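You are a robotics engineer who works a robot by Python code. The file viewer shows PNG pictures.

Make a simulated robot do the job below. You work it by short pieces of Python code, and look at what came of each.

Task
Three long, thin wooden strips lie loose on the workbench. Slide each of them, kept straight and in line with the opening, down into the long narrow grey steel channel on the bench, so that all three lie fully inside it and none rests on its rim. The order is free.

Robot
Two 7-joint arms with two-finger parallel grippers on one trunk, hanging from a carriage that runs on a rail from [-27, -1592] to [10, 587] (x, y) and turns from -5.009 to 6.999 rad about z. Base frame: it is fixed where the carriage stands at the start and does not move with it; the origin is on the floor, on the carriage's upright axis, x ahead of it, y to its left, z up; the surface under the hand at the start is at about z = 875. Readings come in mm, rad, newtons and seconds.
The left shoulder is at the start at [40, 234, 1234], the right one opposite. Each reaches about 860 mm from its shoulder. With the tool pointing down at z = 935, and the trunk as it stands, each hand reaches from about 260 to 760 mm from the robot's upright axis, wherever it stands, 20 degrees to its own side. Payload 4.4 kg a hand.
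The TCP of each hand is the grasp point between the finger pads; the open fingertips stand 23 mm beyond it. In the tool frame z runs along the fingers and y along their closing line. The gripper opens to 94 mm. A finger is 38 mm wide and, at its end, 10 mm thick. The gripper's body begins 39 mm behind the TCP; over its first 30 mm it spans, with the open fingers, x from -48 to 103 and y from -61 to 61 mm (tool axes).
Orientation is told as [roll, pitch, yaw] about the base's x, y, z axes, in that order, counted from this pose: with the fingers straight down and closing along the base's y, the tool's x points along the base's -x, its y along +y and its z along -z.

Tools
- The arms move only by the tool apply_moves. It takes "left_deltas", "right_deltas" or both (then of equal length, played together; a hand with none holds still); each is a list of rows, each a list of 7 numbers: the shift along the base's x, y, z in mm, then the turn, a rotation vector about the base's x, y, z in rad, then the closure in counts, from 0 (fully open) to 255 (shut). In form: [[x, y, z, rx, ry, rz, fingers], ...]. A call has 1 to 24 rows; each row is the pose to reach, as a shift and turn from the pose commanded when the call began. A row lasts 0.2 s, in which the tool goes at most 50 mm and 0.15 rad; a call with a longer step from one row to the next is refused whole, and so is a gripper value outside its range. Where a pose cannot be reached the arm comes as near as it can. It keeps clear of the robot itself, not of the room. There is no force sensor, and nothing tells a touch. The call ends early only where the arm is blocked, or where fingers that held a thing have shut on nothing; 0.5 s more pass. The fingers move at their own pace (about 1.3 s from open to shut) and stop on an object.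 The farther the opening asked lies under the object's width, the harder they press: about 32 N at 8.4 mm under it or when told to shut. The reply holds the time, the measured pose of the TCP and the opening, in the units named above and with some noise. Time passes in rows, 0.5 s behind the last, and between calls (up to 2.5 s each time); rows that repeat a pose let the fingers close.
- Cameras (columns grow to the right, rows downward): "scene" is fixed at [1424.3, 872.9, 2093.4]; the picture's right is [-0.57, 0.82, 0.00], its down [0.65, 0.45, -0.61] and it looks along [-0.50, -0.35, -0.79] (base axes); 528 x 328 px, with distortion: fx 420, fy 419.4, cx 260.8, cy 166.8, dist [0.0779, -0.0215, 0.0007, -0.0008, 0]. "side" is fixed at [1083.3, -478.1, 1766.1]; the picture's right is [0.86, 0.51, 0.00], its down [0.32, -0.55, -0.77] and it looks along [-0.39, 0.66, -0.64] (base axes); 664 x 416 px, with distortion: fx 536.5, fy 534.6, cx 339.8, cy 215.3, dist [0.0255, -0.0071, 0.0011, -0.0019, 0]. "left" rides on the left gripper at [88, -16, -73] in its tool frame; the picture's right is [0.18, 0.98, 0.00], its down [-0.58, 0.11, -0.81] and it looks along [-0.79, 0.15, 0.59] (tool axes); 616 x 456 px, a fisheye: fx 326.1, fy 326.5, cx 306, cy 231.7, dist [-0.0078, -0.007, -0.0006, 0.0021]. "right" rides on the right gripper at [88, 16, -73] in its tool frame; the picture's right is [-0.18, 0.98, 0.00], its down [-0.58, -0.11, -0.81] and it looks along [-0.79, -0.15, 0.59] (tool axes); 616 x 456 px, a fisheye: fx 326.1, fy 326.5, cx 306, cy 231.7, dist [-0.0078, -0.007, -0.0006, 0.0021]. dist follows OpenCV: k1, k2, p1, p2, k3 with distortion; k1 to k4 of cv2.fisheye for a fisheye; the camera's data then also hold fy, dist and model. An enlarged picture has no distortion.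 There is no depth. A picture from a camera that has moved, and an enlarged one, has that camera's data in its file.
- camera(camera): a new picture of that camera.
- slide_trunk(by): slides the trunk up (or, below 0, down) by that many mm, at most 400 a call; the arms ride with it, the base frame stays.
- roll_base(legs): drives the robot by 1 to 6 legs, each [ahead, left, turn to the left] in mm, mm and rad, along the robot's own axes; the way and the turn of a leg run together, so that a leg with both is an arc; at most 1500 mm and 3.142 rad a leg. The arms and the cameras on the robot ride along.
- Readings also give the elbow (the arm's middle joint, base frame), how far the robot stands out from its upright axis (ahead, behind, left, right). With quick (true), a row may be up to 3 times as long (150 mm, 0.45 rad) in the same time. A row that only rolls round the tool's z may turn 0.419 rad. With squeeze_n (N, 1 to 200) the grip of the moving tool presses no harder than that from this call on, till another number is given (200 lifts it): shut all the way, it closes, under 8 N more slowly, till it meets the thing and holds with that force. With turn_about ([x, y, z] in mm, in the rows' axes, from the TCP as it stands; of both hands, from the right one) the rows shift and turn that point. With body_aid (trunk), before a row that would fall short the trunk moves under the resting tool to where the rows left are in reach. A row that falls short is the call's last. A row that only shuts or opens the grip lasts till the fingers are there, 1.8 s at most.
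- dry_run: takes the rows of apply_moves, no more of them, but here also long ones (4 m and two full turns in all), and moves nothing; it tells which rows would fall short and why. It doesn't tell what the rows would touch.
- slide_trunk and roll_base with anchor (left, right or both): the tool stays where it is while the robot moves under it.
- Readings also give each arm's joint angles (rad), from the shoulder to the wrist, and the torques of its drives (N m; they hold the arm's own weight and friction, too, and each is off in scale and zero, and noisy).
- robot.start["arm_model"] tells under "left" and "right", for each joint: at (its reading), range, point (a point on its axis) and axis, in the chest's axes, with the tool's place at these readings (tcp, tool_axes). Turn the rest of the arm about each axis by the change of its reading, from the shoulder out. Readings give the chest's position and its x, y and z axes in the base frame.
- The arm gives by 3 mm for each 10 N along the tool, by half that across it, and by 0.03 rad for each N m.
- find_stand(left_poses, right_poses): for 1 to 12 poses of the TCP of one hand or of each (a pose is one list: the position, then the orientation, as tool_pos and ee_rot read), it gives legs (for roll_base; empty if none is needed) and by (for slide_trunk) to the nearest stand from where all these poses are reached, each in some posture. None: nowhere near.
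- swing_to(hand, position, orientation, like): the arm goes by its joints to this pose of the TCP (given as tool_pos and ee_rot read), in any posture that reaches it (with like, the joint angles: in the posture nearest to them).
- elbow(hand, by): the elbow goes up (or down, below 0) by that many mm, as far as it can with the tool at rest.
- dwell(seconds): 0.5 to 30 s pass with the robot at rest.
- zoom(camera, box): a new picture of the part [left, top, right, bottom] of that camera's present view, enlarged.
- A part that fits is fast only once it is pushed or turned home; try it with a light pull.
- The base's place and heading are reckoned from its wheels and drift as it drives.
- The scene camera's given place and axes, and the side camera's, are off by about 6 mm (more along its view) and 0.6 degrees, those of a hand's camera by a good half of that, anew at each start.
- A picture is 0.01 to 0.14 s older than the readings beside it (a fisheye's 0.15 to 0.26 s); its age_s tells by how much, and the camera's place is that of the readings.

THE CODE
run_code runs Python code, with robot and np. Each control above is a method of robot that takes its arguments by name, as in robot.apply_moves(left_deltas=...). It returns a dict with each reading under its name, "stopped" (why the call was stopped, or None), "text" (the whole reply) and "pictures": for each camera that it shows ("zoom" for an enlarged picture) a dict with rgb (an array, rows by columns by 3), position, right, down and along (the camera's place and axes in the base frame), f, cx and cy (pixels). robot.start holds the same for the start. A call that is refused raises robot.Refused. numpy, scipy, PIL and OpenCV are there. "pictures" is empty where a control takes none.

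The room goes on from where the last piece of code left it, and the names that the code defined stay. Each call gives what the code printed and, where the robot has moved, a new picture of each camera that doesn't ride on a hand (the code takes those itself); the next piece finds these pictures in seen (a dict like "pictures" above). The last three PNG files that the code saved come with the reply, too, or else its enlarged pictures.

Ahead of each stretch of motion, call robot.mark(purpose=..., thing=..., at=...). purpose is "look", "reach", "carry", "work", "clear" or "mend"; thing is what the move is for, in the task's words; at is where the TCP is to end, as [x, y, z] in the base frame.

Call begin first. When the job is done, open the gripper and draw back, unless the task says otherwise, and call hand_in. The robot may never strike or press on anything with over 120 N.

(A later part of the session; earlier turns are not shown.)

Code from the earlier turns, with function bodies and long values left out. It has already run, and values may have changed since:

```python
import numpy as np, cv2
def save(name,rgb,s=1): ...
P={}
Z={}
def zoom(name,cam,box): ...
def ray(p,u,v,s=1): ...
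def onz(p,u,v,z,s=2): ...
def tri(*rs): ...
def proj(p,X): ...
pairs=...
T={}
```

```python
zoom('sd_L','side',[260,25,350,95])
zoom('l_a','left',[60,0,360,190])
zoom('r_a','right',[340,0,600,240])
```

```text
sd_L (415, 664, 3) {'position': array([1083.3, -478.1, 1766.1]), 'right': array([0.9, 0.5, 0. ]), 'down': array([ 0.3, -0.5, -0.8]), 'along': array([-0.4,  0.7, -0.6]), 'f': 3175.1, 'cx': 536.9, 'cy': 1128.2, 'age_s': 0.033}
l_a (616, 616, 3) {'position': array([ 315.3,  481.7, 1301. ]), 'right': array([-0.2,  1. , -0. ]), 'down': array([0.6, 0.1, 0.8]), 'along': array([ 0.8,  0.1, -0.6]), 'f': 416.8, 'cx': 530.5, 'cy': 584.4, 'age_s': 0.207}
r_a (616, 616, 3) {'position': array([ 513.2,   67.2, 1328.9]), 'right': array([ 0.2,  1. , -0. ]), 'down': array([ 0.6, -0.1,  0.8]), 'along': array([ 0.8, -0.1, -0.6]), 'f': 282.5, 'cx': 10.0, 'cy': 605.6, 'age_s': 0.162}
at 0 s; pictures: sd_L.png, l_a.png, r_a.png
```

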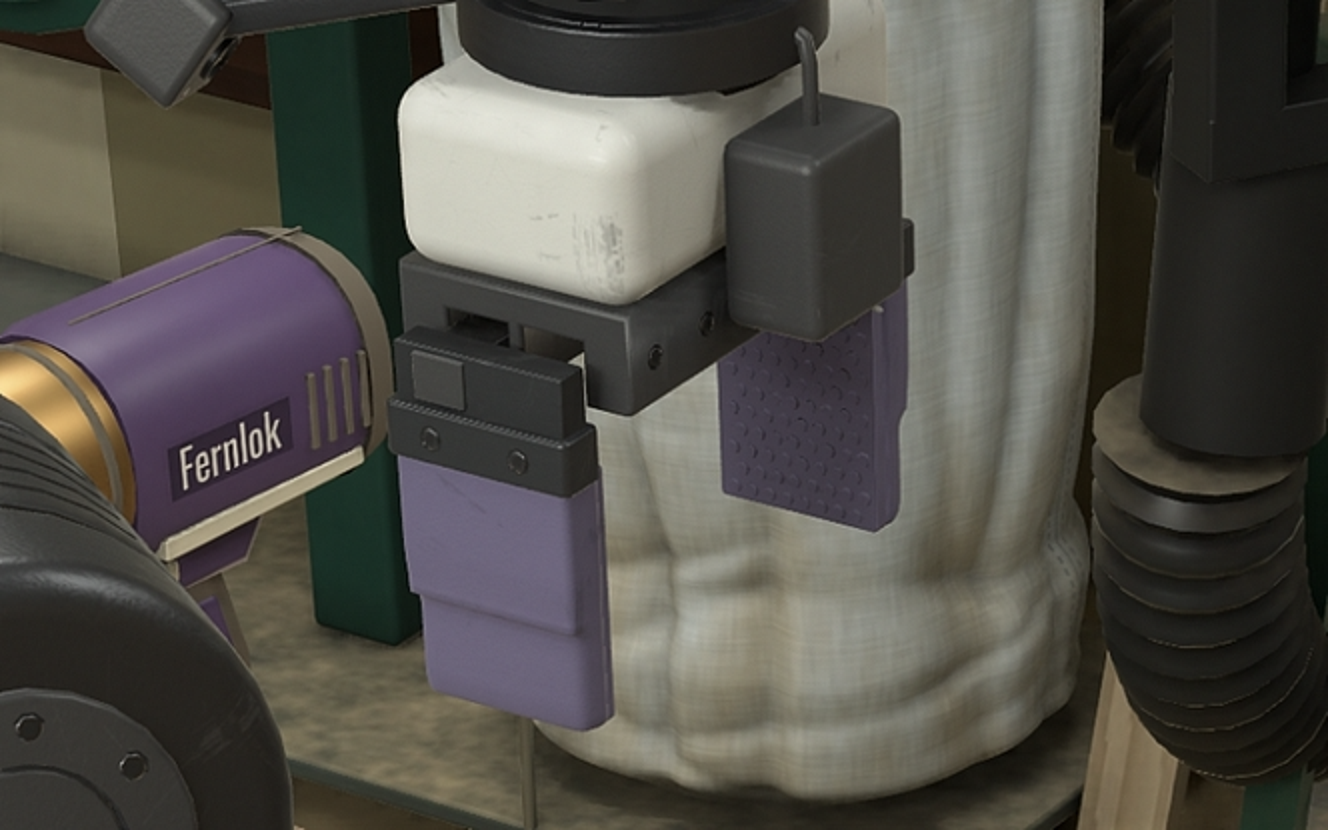

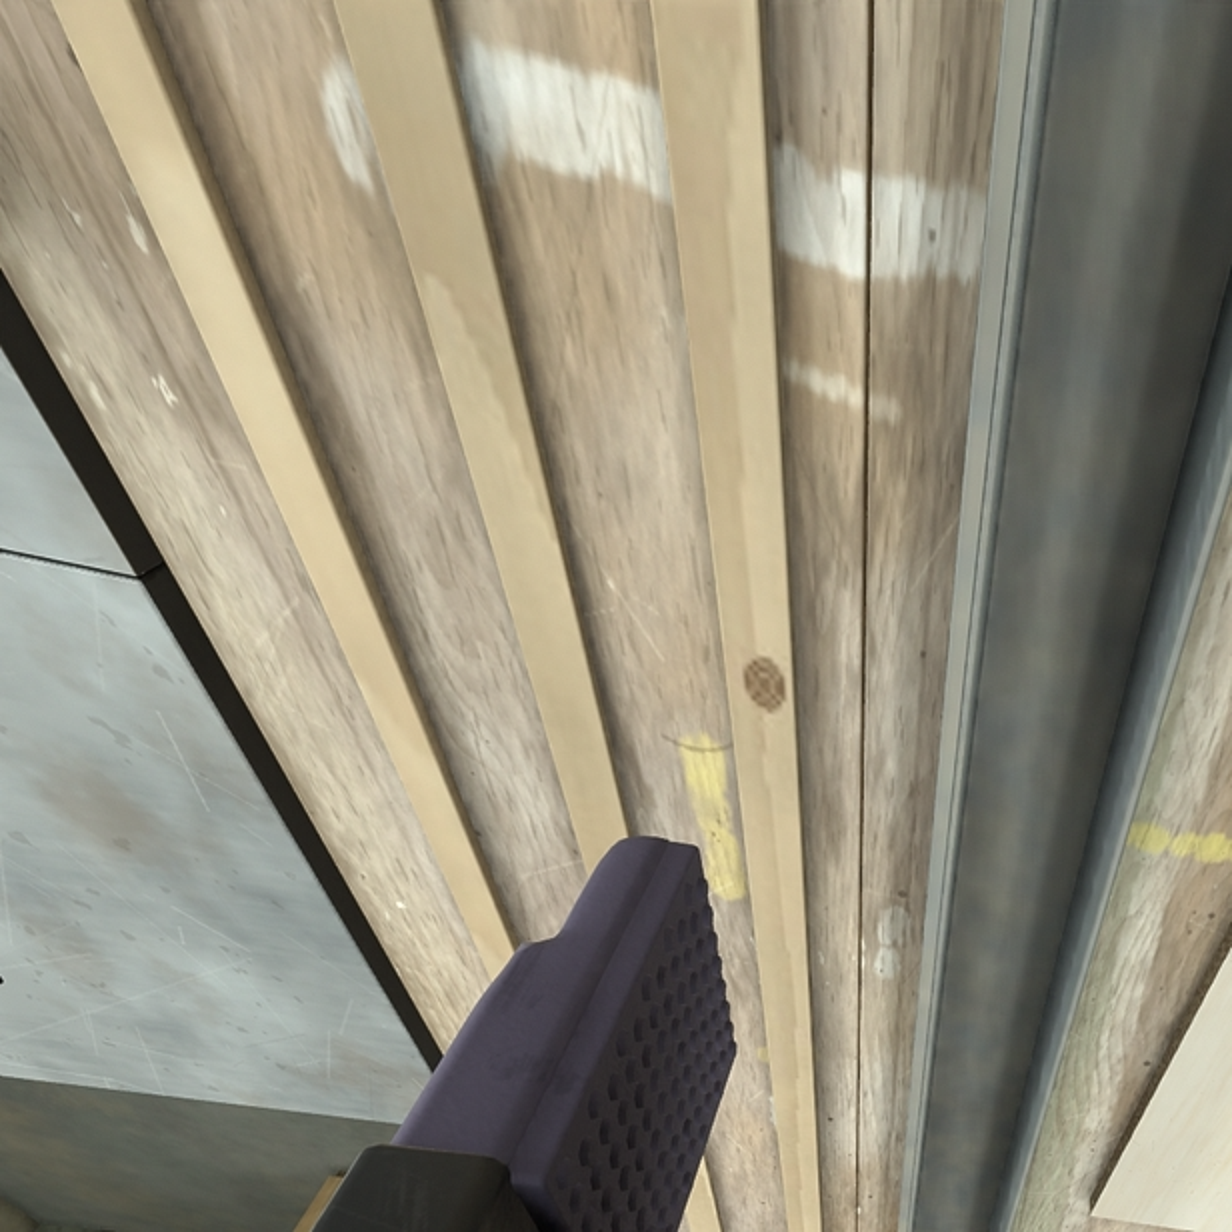

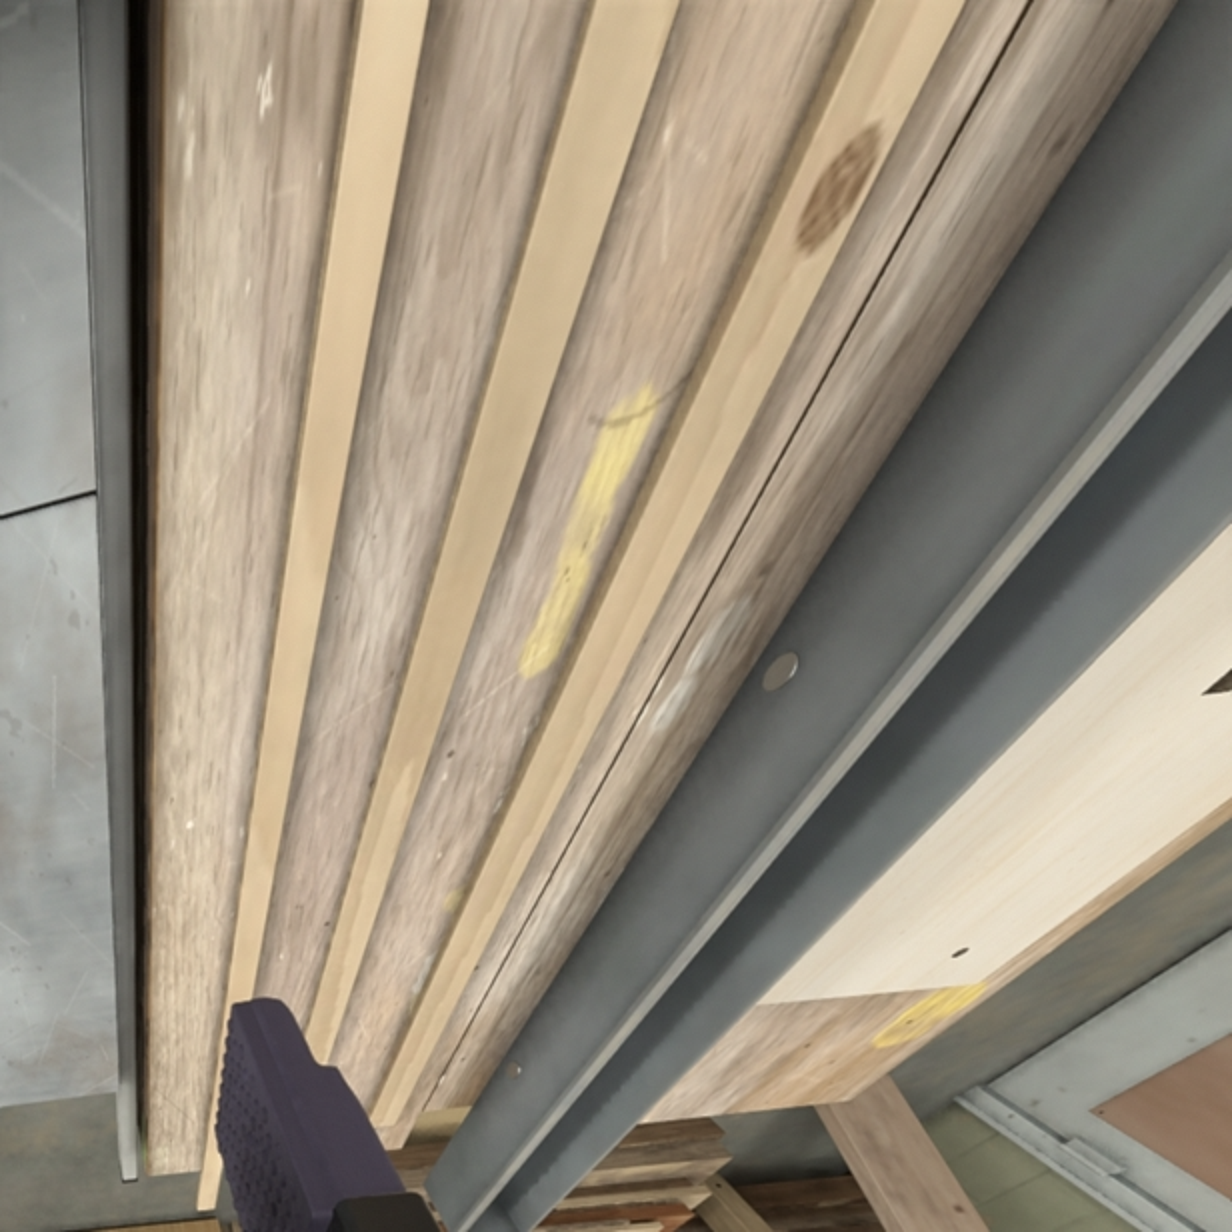

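```python
from scipy.optimize import least_squares
from scipy.spatial.transform import Rotation as Rot
Z['left0']=P['left'];Z['right0']=P['right'];Z['scene0']=robot.start['pictures']['scene'];Z['side0']=robot.start['pictures']['side']
def camof(n):
    return 'scene' if n.startswith('sc') else 'side' if n.startswith('s') else 'left' if n.startswith('l') else 'right'
TL=np.array([401.8,497.3,1229.3]);TR=np.array([601.0,50.7,1256.5])
# gripper obs: (pic, tcp, kind, signx, signy, u,v)
G=[]
def g(pic,t,l):
    for k,sx,sy,u,v in l: G.append((pic,t,k,sx,sy,u,v))
g('sc_L',TL,[('s1',1,-1,308,180),('s2',1,1,541,274),('s1',1,1,611,303),('f',1,1,720,353),('f',-1,1,758,312),('t',1,-1,255,385),('t',1,1,606,537)])
g('sc_R',TR,[('s2',1,1,491,308),('s1',1,1,546,333),('f',1,1,667,385),('f',-1,1,716,345),('t',1,-1,345,431),('t',-1,-1,436,362),('t',1,1,622,561)])
g('sd_R',TR,[('s1',1,-1,648,361),('s2',1,-1,718,304),('f',-1,-1,378,449),('f',1,-1,481,488),('t',1,1,974,433),('t',-1,1,799,371),('t',1,-1,626,738)])
g('sd_L',TL,[('s1',1,-1,655,356),('s2',1,-1,708,323),('f',-1,-1,430,438),('f',1,-1,517,462),('t',1,1,878,531),('t',-1,1,723,492),('t',1,-1,613,716)])
g('left0',TL,[('s1',-1,-1,249,600),('s2',-1,-1,418,626),('s2',-1,1,832,654),('s1',-1,1,958,652),('t',-1,-1,355,236),('t',-1,1,865,315),('t',1,-1,371,372),('t',1,1,795,432)])
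g('right0',TR,[('s1',-1,-1,266,629),('s2',-1,-1,378,628),('s2',-1,1,749,606),('s1',-1,1,910,583),('t',-1,-1,357,320),('t',-1,1,838,243),('t',1,-1,424,432),('t',1,1,828,375)])
W={k:list(v) for k,v in pairs.items()}
W['knot']+= [('l_a',764,684),('r_a',839,188)]
W['spot4']+=[('l_a',164,389),('r_a',265,88)]
W['spot3']+=[('r_a',451,754)]
W['rivet1']=[('sd_mid',965,381),('r_a',780,671)]
W['rivet2']=[('sd_far',448,125),('r_a',514,1070)]
W['wspot']=[('sc_mid',58,325),('l_a',401,905),('r_a',190,825)]
W['dspot']=[('l_a',932,236),('sd_R',1033,523)]
W['d2']=[('l_a',923,655),('sd_mid',664,317)]
W['ringend']=[('l_a',664,737),('r_a',590,418),('sd_mid',570,521),('sc_mid',432,311)]
W['w3']=[('l_a',611,583),('r_a',669,135),('sc_mid',479,237),('sd_mid',437,453)]
W['d3']=[('sc_mid',111,514),('r_a',327,924),('sd_mid',988,824)]
W['board1']=[('sc_mid',978,479),('sd_mid',818,71),('left0',801,176)]
W['d4']=[('sc_mid',947,490),('left0',776,161)]
W['saw']=[('sc_mid',150,149),('l_a',140,577)]
W['C far +y']+=[('left0',429,518)]
W['bench corner']+=[('left0',453,535)]
CAMS=['scene','side','left','right']
def corr(p,c):
    q=dict(p);R=Rot.from_rotvec(c[3:6]).as_matrix()
    q['position']=np.array(p['position'])+c[:3]
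    for k in ('right','down','along'): q[k]=R@np.array(p[k])
    return q
def solve(W,G,verbose=True):
    names=list(W)
    X0=[tri(*[ray(Z[a],u,v,2) for a,u,v in W[n]])[0] for n in names]
    x0=np.r_[np.zeros(24),[28,42,23,48,11,62,30,17.5],np.ravel(X0)]
    def res(x,lab=False):
        C={c:x[6*i:6*i+6]*[1,1,1,1e-3,1e-3,1e-3] for i,c in enumerate(CAMS)}
        Q={}
        def q(n):
            if n not in Q: Q[n]=corr(Z[n],C[camof(n)])
            return Q[n]
        sx,y1,y2,sz,fx,fy,fz,tx=x[24:32];r=[];L=[]
        for i,c in enumerate(CAMS):
            s=1 if i<2 else .55
            r+=list(x[6*i:6*i+3]/(6*s))+list(x[6*i+3:6*i+6]/(9*s));L+=[c]*6
        for pic,t,k,a,b,u,v in G:
            o={'s1':(a*sx,b*y1,sz),'s2':(a*sx,b*y2,sz),'f':(a*fx,b*fy,fz),'t':(a*tx,b*47,-23)}[k]
            e=proj(q(pic),t+o)[0]*2+.5-[u,v]
            sg=(3.5 if k=='t' else 2)*(1.5 if pic[0] in 'lr' else 1)
            r+=list(e/sg);L+=[(pic,k,a,b)]*2
        for i,n in enumerate(names):
            for a,u,v in W[n]:
                e=proj(q(a),x[32+3*i:35+3*i])[0]*2+.5-[u,v];r+=list(e/1.5);L+=[(n,a)]*2
        return (np.array(r),L) if lab else np.array(r)
    s=least_squares(res,x0,loss='soft_l1',f_scale=1.5)
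    r,L=res(s.x,True)
    cov=np.linalg.inv(s.jac.T@s.jac);sd=np.sqrt(np.diag(cov))
    if verbose:
        print('rms',r.std());print(s.x[:24].reshape(4,6));print(s.x[24:32])
        print([(l,round(e,1)) for l,e in zip(L,r) if abs(e)>2])
        for i,n in enumerate(names): print(n,s.x[32+3*i:35+3*i],sd[32+3*i:35+3*i])
    return {c:s.x[6*i:6*i+6]*[1,1,1,1e-3,1e-3,1e-3] for i,c in enumerate(CAMS)},{n:s.x[32+3*i:35+3*i] for i,n in enumerate(names)},s.x[24:32]
C,X,GP=solve(W,G)
```

```text
rms 2.629081440452378
[[ 6.3  8.   5.2 -4.9  1.6  2.2]
 [-3.4 -2.   0.8 -6.4  0.4  3.7]
 [ 0.7  2.  -1.3 -8.1 -4.   1. ]
 [-2.   2.5  2.9  3.9  1.5 -1.5]]
[26.3 39.3 21.5 48.  10.  62.5 32.5 18.4]
[(('d2', 'sd_mid'), np.float64(-38.6)), (('w3', 'l_a'), np.float64(2.7)), (('w3', 'sd_mid'), np.float64(-3.9)), (('w3', 'sd_mid'), np.float64(17.3))]
A far -y [1130.   187.1  897.5] [1.1 1.  1.6]
A far +y [1131.1  208.   897.5] [1.1 1.  1.6]
B far -y [1056.4  266.3  893.9] [1.  1.  1.6]
B far +y [1057.3  292.5  895.5] [1.  1.  1.5]
C far -y [1007.9  355.3  898.4] [1.  1.  1.5]
C far +y [1008.7  383.6  899.3] [1.  0.9 1.5]
A near -y [-18.1 206.1 898.2] [2.1 1.  1.9]
A near +y [-18.4 226.7 898.3] [2.  1.  1.9]
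B near +y [ 58.4 308.8 896. ] [1.8 1.  1.7]
C near -y [109.  371.  899.4] [1.6 1.  1.5]
C near +y [109.6 398.8 900. ] [1.6 1.  1.5]
knot [512.3 380.4 901.1] [0.9 0.6 0.8]
bench corner [1065.   411.5  887.9] [1.  1.  1.6]
bench notch [1006.8  414.6  888.8] [1.1 1.3 1.8]
chan far +y top [1140.4  533.8  975.8] [0.9 1.1 1.8]
chan far -y top [1140.2  454.7  975.6] [0.9 1.1 1.8]
spot [1025.3  372.2  888.9] [1.  1.  1.6]
spot2 [977.2 224.6 890.3] [1.  0.9 1.4]
spot3 [674.7 314.9 889.8] [0.9 0.7 1. ]
spot4 [453.4 170.5 890.3] [0.9 0.6 0.9]
yel [158.9 352.  889.9] [1.5 1.  1.5]
spot5 [ 38.8 176.5 889.9] [2.  1.  1.9]
rivet1 [661.3 466.6 910. ] [0.9 1.3 1.5]
rivet2 [941.1 462.3 909.3] [1.  1.7 2. ]
wspot [684.4 156.3 890.1] [1.  0.8 1.2]
dspot [363.2 445.2 890. ] [0.9 0.8 0.9]
d2 [493.6 449.9 887.5] [1.3 1.  1.2]
ringend [552.4 326.5 889.8] [0.9 0.6 0.8]
w3 [489.4 317.7 891.2] [0.9 0.7 1.1]
d3 [773.4 264.2 889.7] [0.9 0.7 1. ]
board1 [494.7 643.4 906.5] [1.  0.8 1. ]
d4 [497.  629.4 888.3] [1.2 0.9 1.4]
saw [532.  105.8 874.5] [1.1 1.1 1.5]
at 0 s; pictures: none, as the robot has not moved
```

```python
W.pop('d2');W['w3']=W['w3'][:3]
C,X,GP=solve(W,G)
def q(n): return corr(Z[n],C[camof(n)])
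print('chan near -y top outer',onz(q('sc_near'),690,207,975.5),'inner',onz(q('sc_near'),702,216,975.5))
print('chan near +y top',onz(q('sc_near'),818,261,975.5))
print('chan near floor -y',onz(q('sc_near'),672,327,893))
print('chan near bottom outer -y',onz(q('sd_near'),803,199,890))
print('chan far inner -y',onz(q('sc_far'),582,461,975.5),'inner +y',onz(q('sc_far'),685,533,975.5))
print('far bottom',onz(q('sd_far'),880,318,890),onz(q('sc_far'),697,603,890),onz(q('sc_far'),592,526,890))
for u,v in [(1003,0),(1030,0),(1040,0),(903,1200),(912,1200)]: print('l_a rim',onz(q('l_a'),u,v,975.5))
for u,v in [(724,0),(560,556)]: print('left0 rim',onz(q('left0'),u,v,975.5))
# strips edges
for n,z,pts in [('A',898,[(297,480),(348,480),(242,900),(270,900)]),('B',896,[(441,580),(495,580),(365,830),(399,830)]),('C',900,[(650,530),(699,530)])]:
    print(n,[onz(q('r_a'),u,v,z) for u,v in pts])
# rectified top view
def top(p,z,x0=-100,x1=1250,y0=100,y1=650,s=1):
    xs,ys=np.meshgrid(np.arange(x0,x1,1/s),np.arange(y1,y0,-1/s))
    uv=proj(p,np.stack([xs.ravel(),ys.ravel(),np.full(xs.size,z)],1).astype(float)).astype(np.float32)
    return cv2.remap(p['rgb'],uv[:,0].reshape(xs.shape),uv[:,1].reshape(xs.shape),cv2.INTER_CUBIC)
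zoom('sd_e1','side',[490,275,560,350])
zoom('sd_e2','side',[560,235,620,305])
zoom('sc_e2','scene',[185,260,240,310])
```

```text
rms 0.49029160821461704
[[ 5.7  8.8  5.  -5.2  1.5  2.8]
 [-3.7 -2.   0.5 -6.1  0.3  3.6]
 [ 0.7  2.  -1.3 -8.8 -3.3  1.5]
 [-2.1  2.4  2.8  3.3  0.9 -0.2]]
[26.3 39.3 21.5 48.  10.  62.5 32.5 18.4]
[]
A far -y [1130.   187.3  897.5] [1.1 1.  1.6]
A far +y [1131.   208.2  897.5] [1.1 1.  1.6]
B far -y [1056.3  266.5  894. ] [1.  1.  1.6]
B far +y [1057.3  292.7  895.6] [1.  1.  1.5]
C far -y [1007.9  355.4  898.5] [1.  1.  1.5]
C far +y [1008.7  383.7  899.4] [1.  0.9 1.5]
A near -y [-17.4 206.  898.6] [2.1 1.  1.9]
A near +y [-17.7 226.5 898.7] [2.  1.  1.9]
B near +y [ 58.9 308.6 896.3] [1.8 1.  1.7]
C near -y [109.5 370.8 899.8] [1.6 1.  1.5]
C near +y [110.1 398.6 900.3] [1.6 1.  1.5]
knot [512.1 380.3 901. ] [0.8 0.6 0.8]
bench corner [1064.9  411.6  888. ] [1.  1.  1.6]
bench notch [1006.7  414.7  888.9] [1.1 1.3 1.8]
chan far +y top [1140.3  534.1  975.8] [0.9 1.1 1.8]
chan far -y top [1140.1  454.9  975.6] [0.9 1.1 1.7]
spot [1025.2  372.3  889. ] [1.  1.  1.5]
spot2 [977.2 224.7 890.4] [1.  0.9 1.4]
spot3 [674.7 314.9 889.9] [0.9 0.7 1. ]
spot4 [453.5 170.2 890.4] [0.9 0.6 0.9]
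yel [159.4 351.8 890.3] [1.5 1.  1.5]
spot5 [ 39.5 176.4 890.3] [2.  1.  1.9]
rivet1 [661.2 466.9 909.7] [0.9 1.3 1.5]
rivet2 [941.  462.7 909.1] [1.  1.7 2. ]
wspot [684.4 156.2 890.1] [1.  0.8 1.2]
dspot [363.  445.1 890.1] [0.9 0.7 0.9]
ringend [552.3 326.4 889.8] [0.9 0.6 0.8]
w3 [488.8 317.  889.9] [0.9 0.7 1. ]
d3 [773.4 264.2 889.8] [0.9 0.7 1. ]
board1 [494.7 643.3 906.5] [0.9 0.8 1. ]
d4 [496.7 629.2 888. ] [1.2 0.9 1.4]
saw [532.  105.5 874.4] [1.1 1.1 1.4]
chan near -y top outer [-21.1 473.3 975.5] inner [-17.6 482.4 975.5]
chan near +y top [-18.4 552.7 975.5]
chan near floor -y [-19.4 482.5 893. ]
chan near bottom outer -y [-20.9 481.5 890. ]
chan far inner -y [1137.1  463.7  975.5] inner +y [1136.6  530.3  975.5]
far bottom [1140.6  461.4  890. ] [1140.5  532.5  890. ] [1140.   460.1  890. ]
l_a rim [314.4 466.8 975.5]
l_a rim [313.3 472.8 975.5]
l_a rim [312.9 475.  975.5]
l_a rim [807.1 461.5 975.5]
l_a rim [805.8 467.6 975.5]
left0 rim [376.5 545.5 975.5]
left0 rim [921.4 538.8 975.5]
A [array([545.1, 196.2, 898. ]), array([549.5, 219.8, 898. ]), array([738.3, 194.6, 898. ]), array([742.2, 215. , 898. ])]
B [array([592.4, 276.4, 896. ]), array([597.6, 303.9, 896. ]), array([707.2, 271.6, 896. ]), array([711.5, 294.3, 896. ])]
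C [array([592.7, 368.4, 900. ]), array([597.2, 392. , 900. ])]
sd_e1 (415, 664, 3) {'position': array([1083.3, -478.1, 1766.1]), 'right': array([0.9, 0.5, 0. ]), 'down': array([ 0.3, -0.5, -0.8]), 'along': array([-0.4,  0.7, -0.6]), 'f': 2967.4, 'cx': -690.2, 'cy': -329.9, 'age_s': 0.033}
sd_e2 (415, 664, 3) {'position': array([1083.3, -478.1, 1766.1]), 'right': array([0.9, 0.5, 0. ]), 'down': array([ 0.3, -0.5, -0.8]), 'along': array([-0.4,  0.7, -0.6]), 'f': 3178.8, 'cx': -1146.0, 'cy': -115.9, 'age_s': 0.033}
sc_e2 (328, 528, 3) {'position': array([1424.3,  872.9, 2093.4]), 'right': array([-0.6,  0.8,  0. ]), 'down': array([ 0.6,  0.5, -0.6]), 'along': array([-0.5, -0.4, -0.8]), 'f': 2794.9, 'cx': 582.8, 'cy': -616.8, 'age_s': 0.036}
at 0 s; pictures: sd_e1.png, sd_e2.png, sc_e2.png
```

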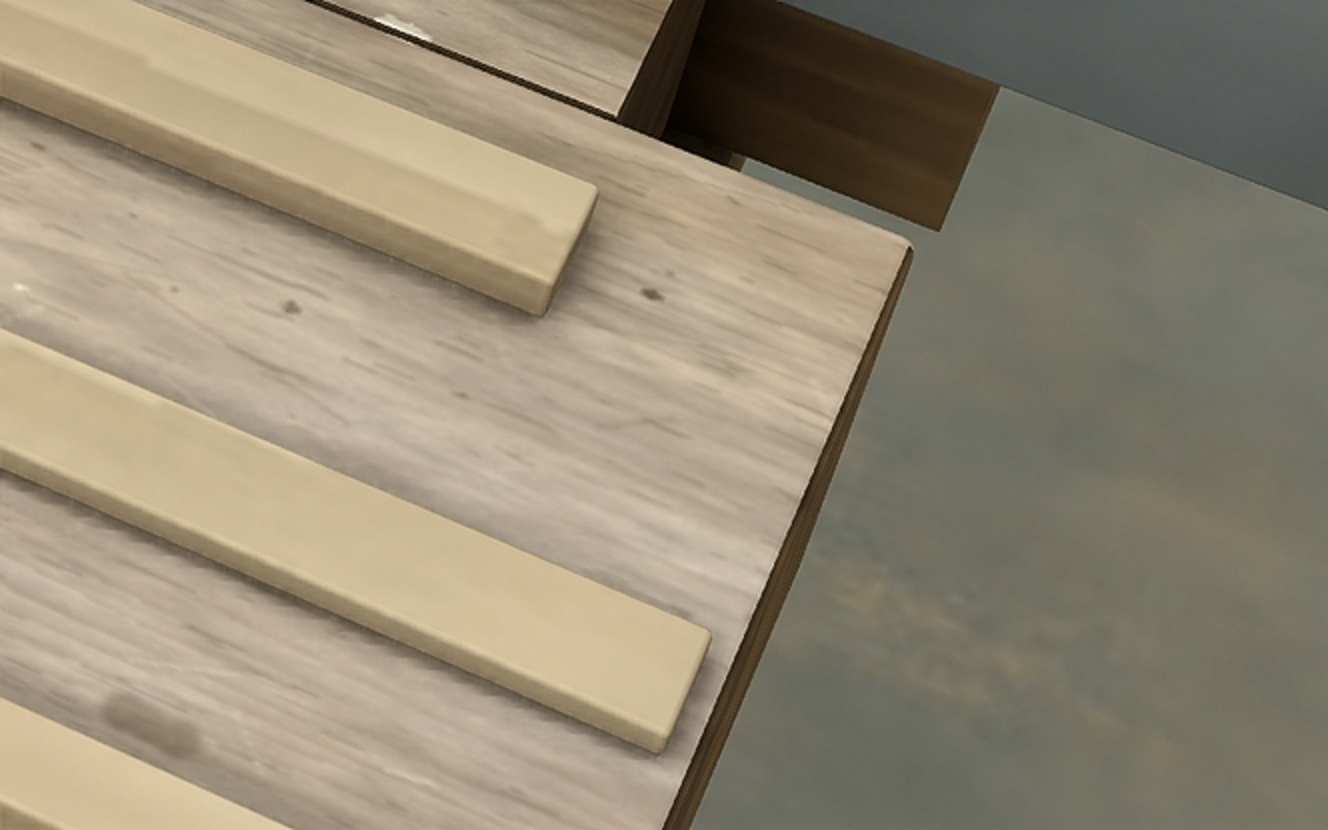

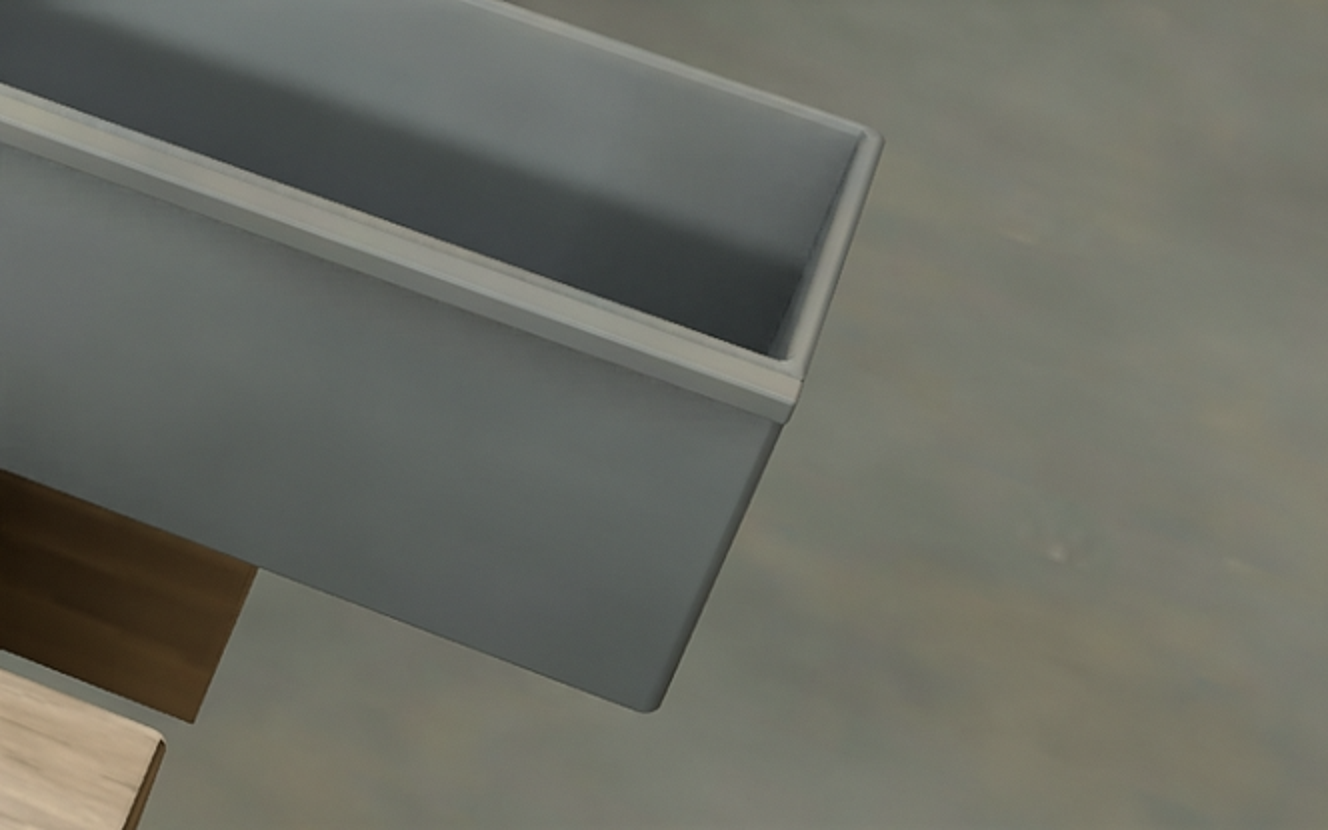

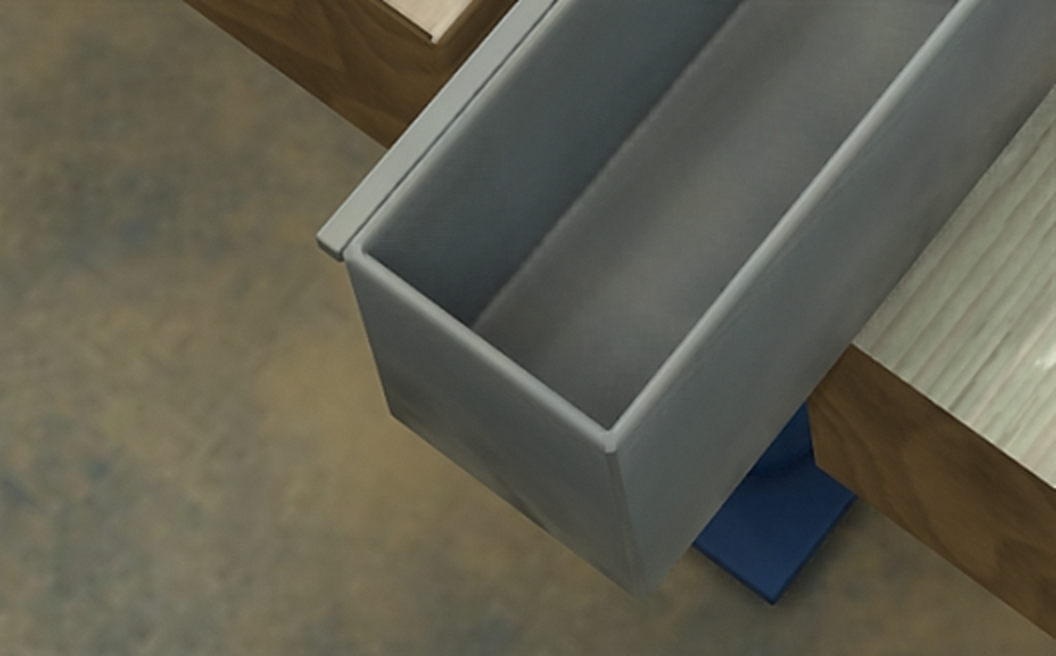

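```python
zoom('sc_e1','scene',[365,55,415,100])
zoom('sc_e3','scene',[128,205,188,255])
zoom('sd_e3','side',[500,345,570,405])
```

```text
sc_e1 (328, 528, 3) {'position': array([1424.3,  872.9, 2093.4]), 'right': array([-0.6,  0.8,  0. ]), 'down': array([ 0.6,  0.5, -0.6]), 'along': array([-0.5, -0.4, -0.8]), 'f': 3079.5, 'cx': -674.4, 'cy': 813.7, 'age_s': 0.036}
sc_e3 (328, 528, 3) {'position': array([1424.3,  872.9, 2093.4]), 'right': array([-0.6,  0.8,  0. ]), 'down': array([ 0.6,  0.5, -0.6]), 'along': array([-0.5, -0.4, -0.8]), 'f': 2763.0, 'cx': 934.6, 'cy': -249.2, 'age_s': 0.036}
sd_e3 (415, 664, 3) {'position': array([1083.3, -478.1, 1766.1]), 'right': array([0.9, 0.5, 0. ]), 'down': array([ 0.3, -0.5, -0.8]), 'along': array([-0.4,  0.7, -0.6]), 'f': 3717.5, 'cx': -1016.0, 'cy': -897.0, 'age_s': 0.033}
at 0 s; pictures: sc_e1.png, sc_e3.png, sd_e3.png
```

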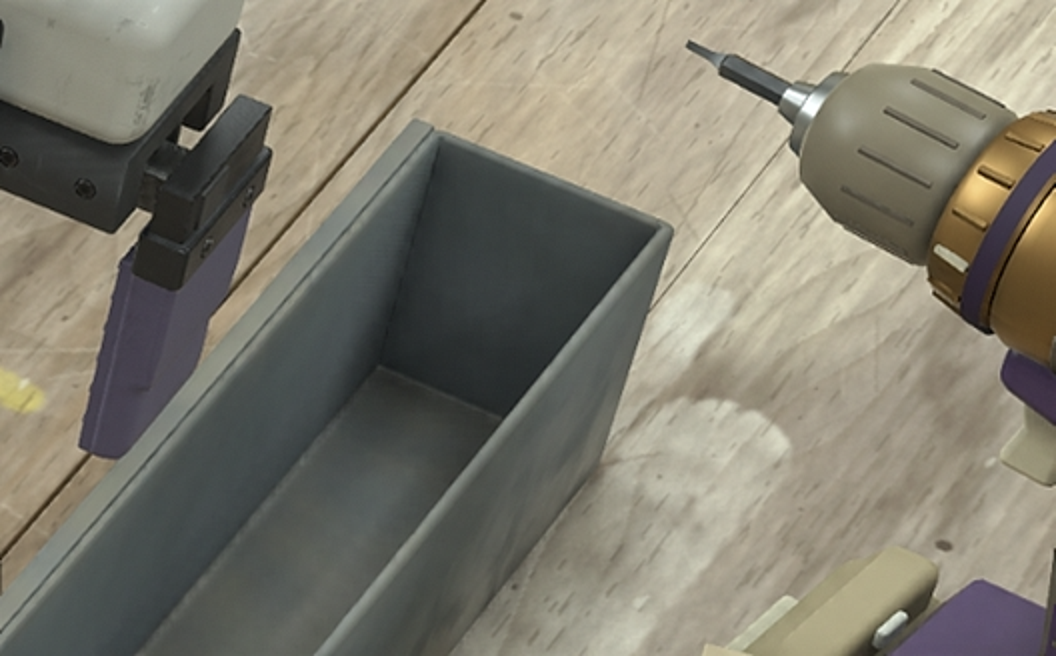

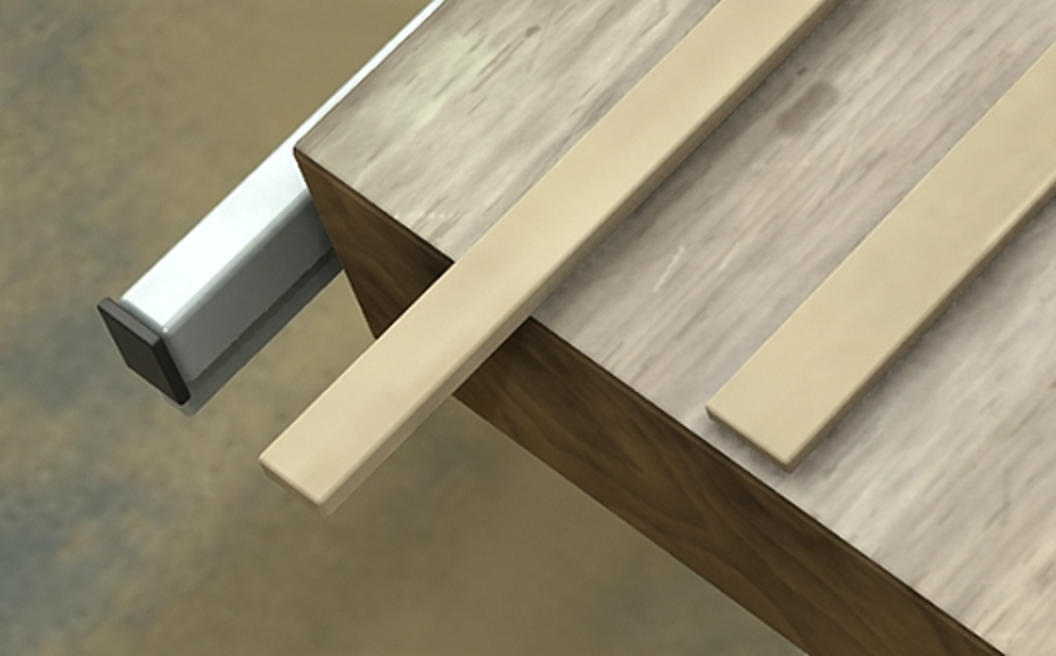

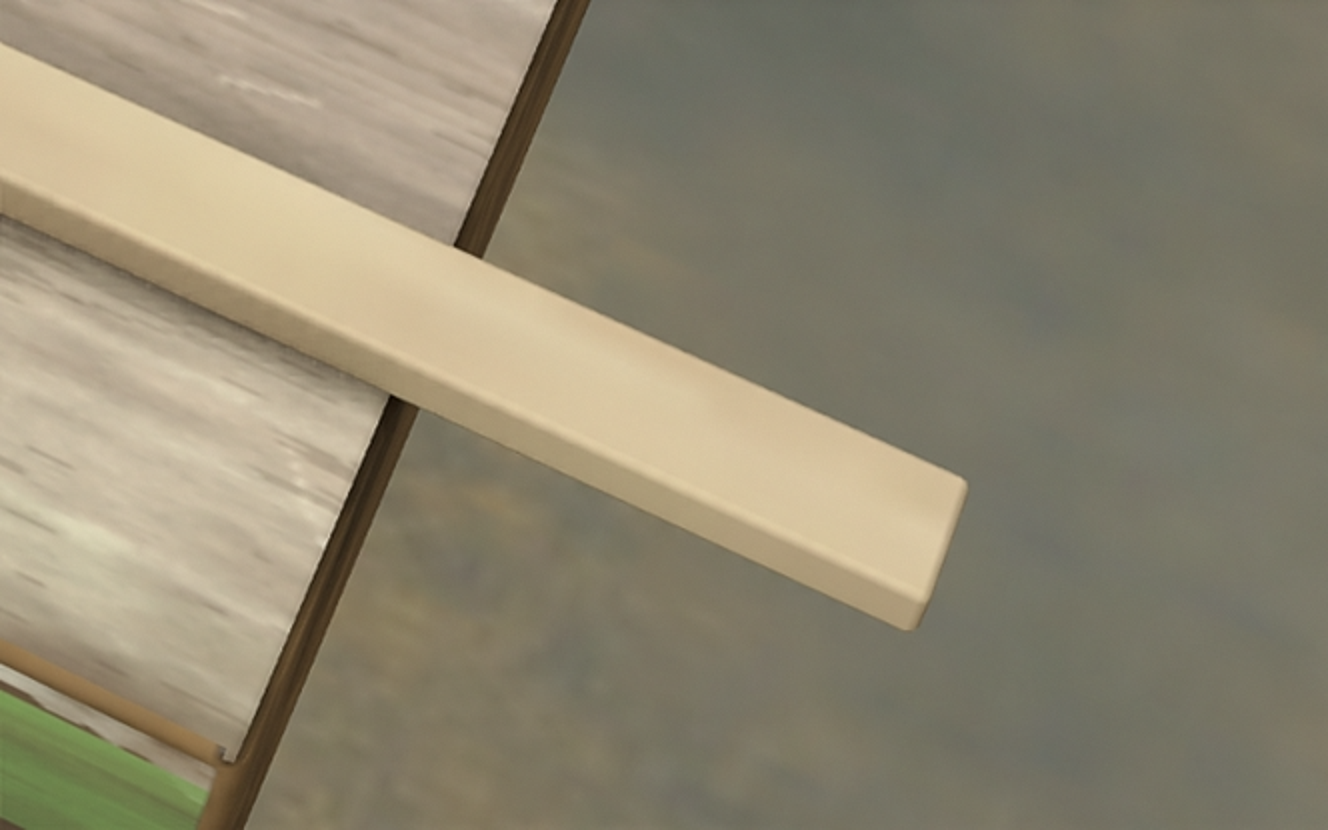

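```python
zoom('sd_e4','side',[105,155,210,215])
yaw=-0.017
t0=np.array([401.8,497.3,1229.3])
def row(p,c,rv=(0,0,yaw)): return [*map(float,np.array(p)-t0),*rv,c]
r=robot.dry_run(left_deltas=[row(p,100) for p in [(559,377,980),(559,377,914),(559,377,1030),(561,506,1030),(561,506,939),(561,506,1030),(558,287,1030),(558,287,914),(556,207,1030),(556,207,914),(556,207,1030),(561,506,1030)]])
print(r['text'])
```

```text
sd_e4 (415, 664, 3) {'position': array([1083.3, -478.1, 1766.1]), 'right': array([0.9, 0.5, 0. ]), 'down': array([ 0.3, -0.5, -0.8]), 'along': array([-0.4,  0.7, -0.6]), 'f': 3434.3, 'cx': 1492.5, 'cy': 401.7, 'age_s': 0.033}
left hand would fall short: row 2, 8, 9, 10, 11 (row 2: joint 1, 2 at its end (1 is at the shoulder); short by 19.0 mm and 0.0 rad; another posture of the arm reaches the last pose; with body_aid the robot looks for a place from which the rows are in reach)
at 0 s; pictures: scene, side, sd_e4.png
```

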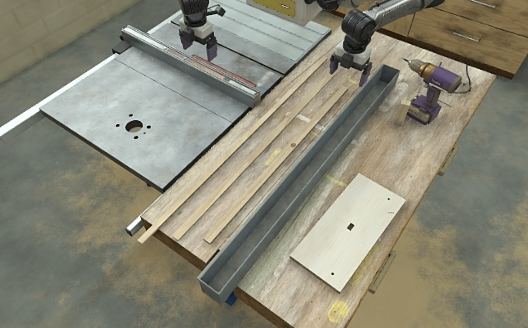

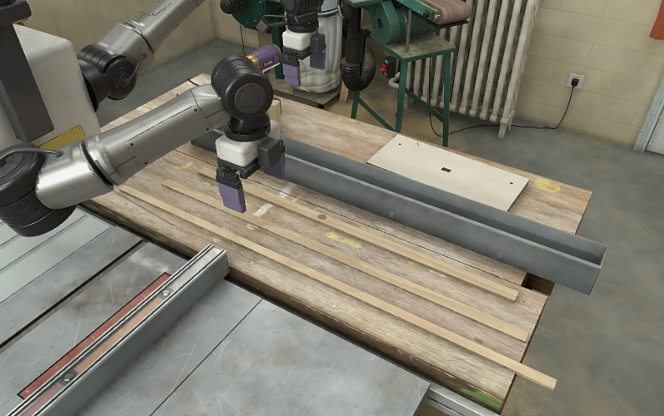

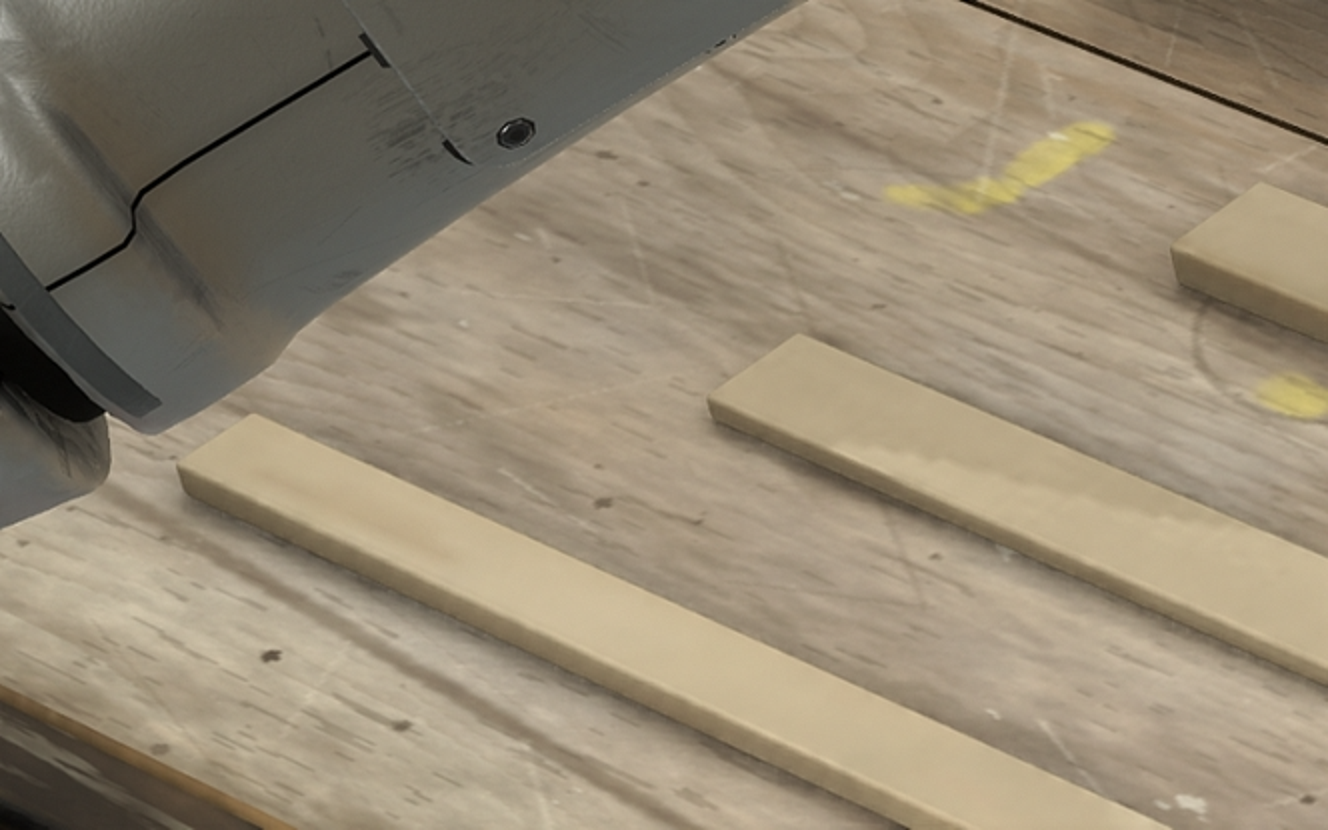

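```python
AM=robot.start['arm_model']['left']
chest=np.array([-0.6,-0.5,1233.9])
def fk(qq,m=AM):
    R=np.eye(3);t=np.zeros(3);pts=[]
    for i in range(7):
        p=np.array(m['point'][i]);a=np.array(m['axis'][i]);a=a/np.linalg.norm(a)
        pts.append(R@p+t+chest)
        Ri=Rot.from_rotvec(a*(qq[i]-m['at'][i])).as_matrix()
        t=R@(p-Ri@p)+t;R=R@Ri
    return R@np.array(m['tcp'])+t+chest,R,np.array(pts)
lo,hi=np.array(AM['range']).T
def ik(p,q0,ez=None,rv=(0,0,yaw)):
    Rt=Rot.from_rotvec(rv).as_matrix()
    def f(qq):
        t,R,pts=fk(qq)
        r=list(t-p)+list(500*Rot.from_matrix(R@Rt.T).as_rotvec())+list(.5*(qq-q0))
        if ez is not None: r.append(.05*(pts[3][2]-ez))
        return r
    s=least_squares(f,np.clip(q0,lo+.01,hi-.01),bounds=(lo,hi));t,R,pts=fk(s.x)
    return s.x,np.linalg.norm(t-p),pts[3]
np.set_printoptions(precision=2,suppress=True)
for ez in (1200,1300,1380):
  for p in [(559,377,1000),(559,377,914),(561,506,939),(558,287,914),(556,207,914),(556,207,1030)]:
    print(ez,p,*ik(np.array(p),np.array([1.8,.8,-1.6,1.6,1.6,-1.3,.5]),ez))
# drill, trunk
print('drill rear',tri(ray(q('scene0'),1365,252,3),ray(q('sd_L'),345,330,2)))
print('drill top',tri(ray(q('scene0'),1365,226,3),ray(q('sd_L'),270,232,2)))
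print('trunk label corner',tri(ray(q('scene0'),882,4,3),ray(q('sd_near'),45,98,2)))
zoom('sc_tr','scene',[230,0,350,60])
print(robot.find_stand(left_poses=[[*p,0,0,yaw] for p in [(559,377,914),(561,506,939),(561,506,1030),(558,287,914),(556,207,914),(556,207,1030)]])['text'])
```

```text
1200 (559, 377, 1000) [ 1.43  0.98 -1.56  1.56  1.49 -1.46  0.56] 0.000280133085678412 [ 271.38  527.63 1200.32]
1200 (559, 377, 914) [ 1.47  0.92 -1.88  1.47  1.55 -1.18  0.55] 0.0003213480040850866 [ 288.75  512.99 1199.93]
1200 (561, 506, 939) [ 1.44  1.04 -1.77  1.26  1.6  -1.26  0.2 ] 0.0006372204432532205 [ 251.55  542.23 1200.05]
1200 (558, 287, 914) [ 1.49  0.79 -1.9   1.55  1.51 -1.19  0.77] 0.0003950977394987041 [ 323.24  477.84 1199.91]
1200 (556, 207, 914) [ 1.5   0.64 -1.91  1.57  1.51 -1.19  0.93] 0.0005307218769958902 [ 355.8   433.84 1199.89]
1200 (556, 207, 1030) [ 1.46  0.71 -1.52  1.66  1.48 -1.55  0.94] 0.0004775505030728601 [ 342.08  454.1  1200.28]
1300 (559, 377, 1000) [ 1.91  0.87 -2.31  1.56  1.82 -1.11  0.53] 0.0008366645229756546 [ 291.33  504.97 1299.33]
1300 (559, 377, 914) [ 1.85  0.72 -2.57  1.47  1.96 -0.82  0.47] 0.01704553716700044 [ 328.63  467.27 1289.72]
1300 (561, 506, 939) [ 1.86  0.88 -2.57  1.26  2.07 -0.94  0.1 ] 0.02839727317515438 [ 288.61  511.08 1281.78]
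1300 (558, 287, 914) [ 1.85  0.57 -2.55  1.55  1.93 -0.78  0.7 ] 0.0022201007054436874 [ 359.29  420.18 1298.85]
1300 (556, 207, 914) [ 1.83  0.43 -2.5   1.57  1.91 -0.78  0.87] 0.0021277524502453177 [ 382.87  371.94 1298.95]
1300 (556, 207, 1030) [ 1.83  0.64 -2.07  1.66  1.76 -1.22  0.92] 0.0005614317835061425 [ 349.22  436.21 1299.66]
1380 (559, 377, 1000) [ 2.04  0.76 -2.57  1.56  1.99 -0.96  0.47] 0.059420917157760274 [ 303.55  480.05 1338.16]
1380 (559, 377, 914) [ 1.85  0.72 -2.57  1.47  1.96 -0.82  0.47] 0.14688565532779999 [ 328.59  467.31 1289.81]
1380 (561, 506, 939) [ 1.86  0.88 -2.57  1.26  2.07 -0.94  0.1 ] 0.1489351145005075 [ 288.55  511.12 1281.85]
1380 (558, 287, 914) [ 1.86  0.56 -2.57  1.55  1.95 -0.77  0.69] 0.14124689636913446 [ 360.36  417.32 1301.64]
1380 (556, 207, 914) [ 1.86  0.39 -2.57  1.57  1.98 -0.73  0.84] 0.13971853440198176 [ 385.5   359.14 1309.97]
1380 (556, 207, 1030) [ 2.08  0.46 -2.5   1.66  2.07 -0.91  0.8 ] 0.001615570088227287 [ 352.84  382.1  1378.96]
drill rear (array([ 110.14,  774.11, 1100.76]), [3.0, 3.0])
drill top (array([  99.79,  761.12, 1127.73]), [1.4, 1.4])
trunk label corner (array([  90.07,   94.47, 1176.37]), [3.3, 3.3])
sc_tr (328, 528, 3) {'position': array([1424.3,  872.9, 2093.4]), 'right': array([-0.57,  0.82,  0.  ]), 'down': array([ 0.65,  0.45, -0.61]), 'along': array([-0.5 , -0.35, -0.79]), 'f': 1860.2, 'cx': 135.5, 'cy': 735.6, 'age_s': 0.036}
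legs: [[1.6, 94.0, 0.0]]
by: 0.0
at 0 s; pictures: scene, side, sc_tr.png
```

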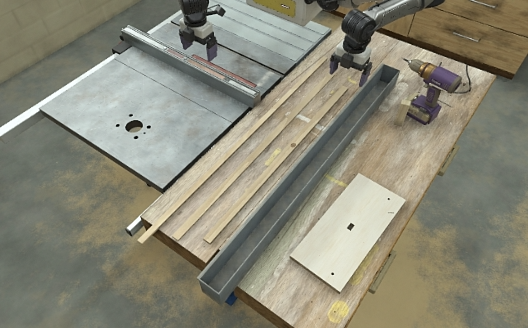

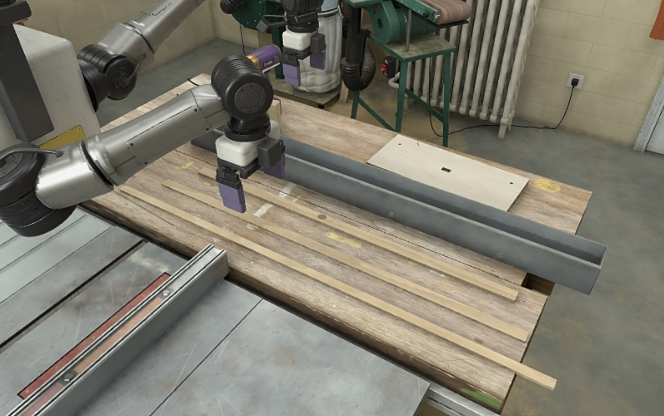

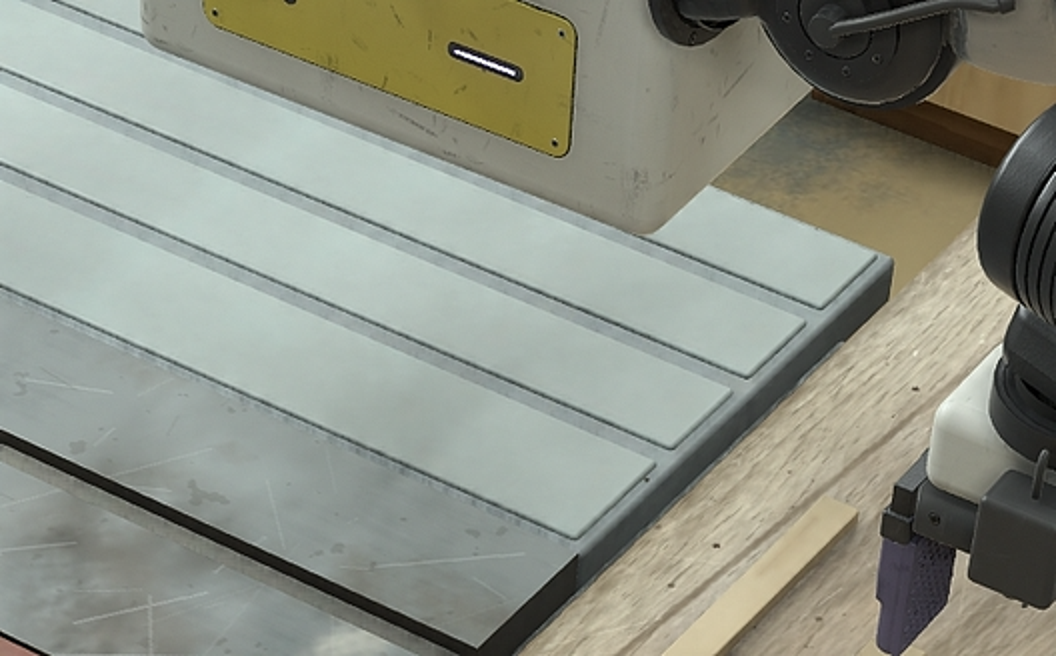

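```python
for p in [(559,377,914),(561,506,939),(561,506,1030),(558,287,914),(556,207,914),(556,207,1030)]:
    print(p,robot.find_stand(left_poses=[[*p,0,0,yaw]])['text'].replace('\n',' '))
q0=np.array(robot.start['left_joint angles'])
q1,e,el=ik(np.array([559,377,1000.]),np.array([1.6,.9,-1.8,1.6,1.6,-1.3,.5]),1250);print(q1,el)
for s in np.linspace(0,1,11):
    t,R,pts=fk(q0+(q1-q0)*s);print(round(s,1),t,Rot.from_matrix(R).as_rotvec(),pts[3])
```

```text
(559, 377, 914) legs: [] by: 0.0
(561, 506, 939) legs: [[0.0, 0.0, -0.262]] by: 0.0
(561, 506, 1030) legs: [[1.0, 58.5, 0.0]] by: 0.0
(558, 287, 914) legs: [] by: 0.0
(556, 207, 914) legs: [] by: 0.0
(556, 207, 1030) legs: [] by: 0.0
[ 1.68  0.95 -1.95  1.56  1.64 -1.29  0.56] [ 279.67  522.41 1249.84]
0.0 [ 401.61  497.01 1229.83] [ 0.  0. -0.] [  85.18  577.9  1378.04]
0.1 [ 389.58  533.15 1195.59] [-0.08 -0.02  0.12] [  62.71  592.93 1342.33]
0.2 [ 385.24  551.82 1153.04] [-0.16 -0.02  0.21] [  53.22  603.05 1302.75]
0.3 [ 390.73  552.87 1107.58] [-0.24 -0.01  0.26] [  57.18  608.08 1263.46]
0.4 [ 405.7   538.11 1064.69] [-0.3   0.    0.28] [  73.77  608.06 1228.54]
0.5 [ 427.91  511.07 1028.76] [-0.33  0.03  0.26] [ 101.    603.18 1201.64]
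0.6 [ 454.17  476.68 1002.39] [-0.34  0.05  0.22] [ 135.96  593.82 1185.58]
0.7 [481.58 440.62 986.41] [-0.31  0.06  0.17] [ 175.09  580.49 1182.2 ]
0.8 [508.35 408.72 980.64] [-0.24  0.06  0.1 ] [ 214.55  563.74 1192.21]
0.9 [534.02 386.19 984.9 ] [-0.14  0.04  0.04] [ 250.56  544.19 1215.21]
1.0 [ 559.  377. 1000.] [ 0.   -0.   -0.02] [ 279.67  522.41 1249.84]
at 0 s; pictures: scene, side
```

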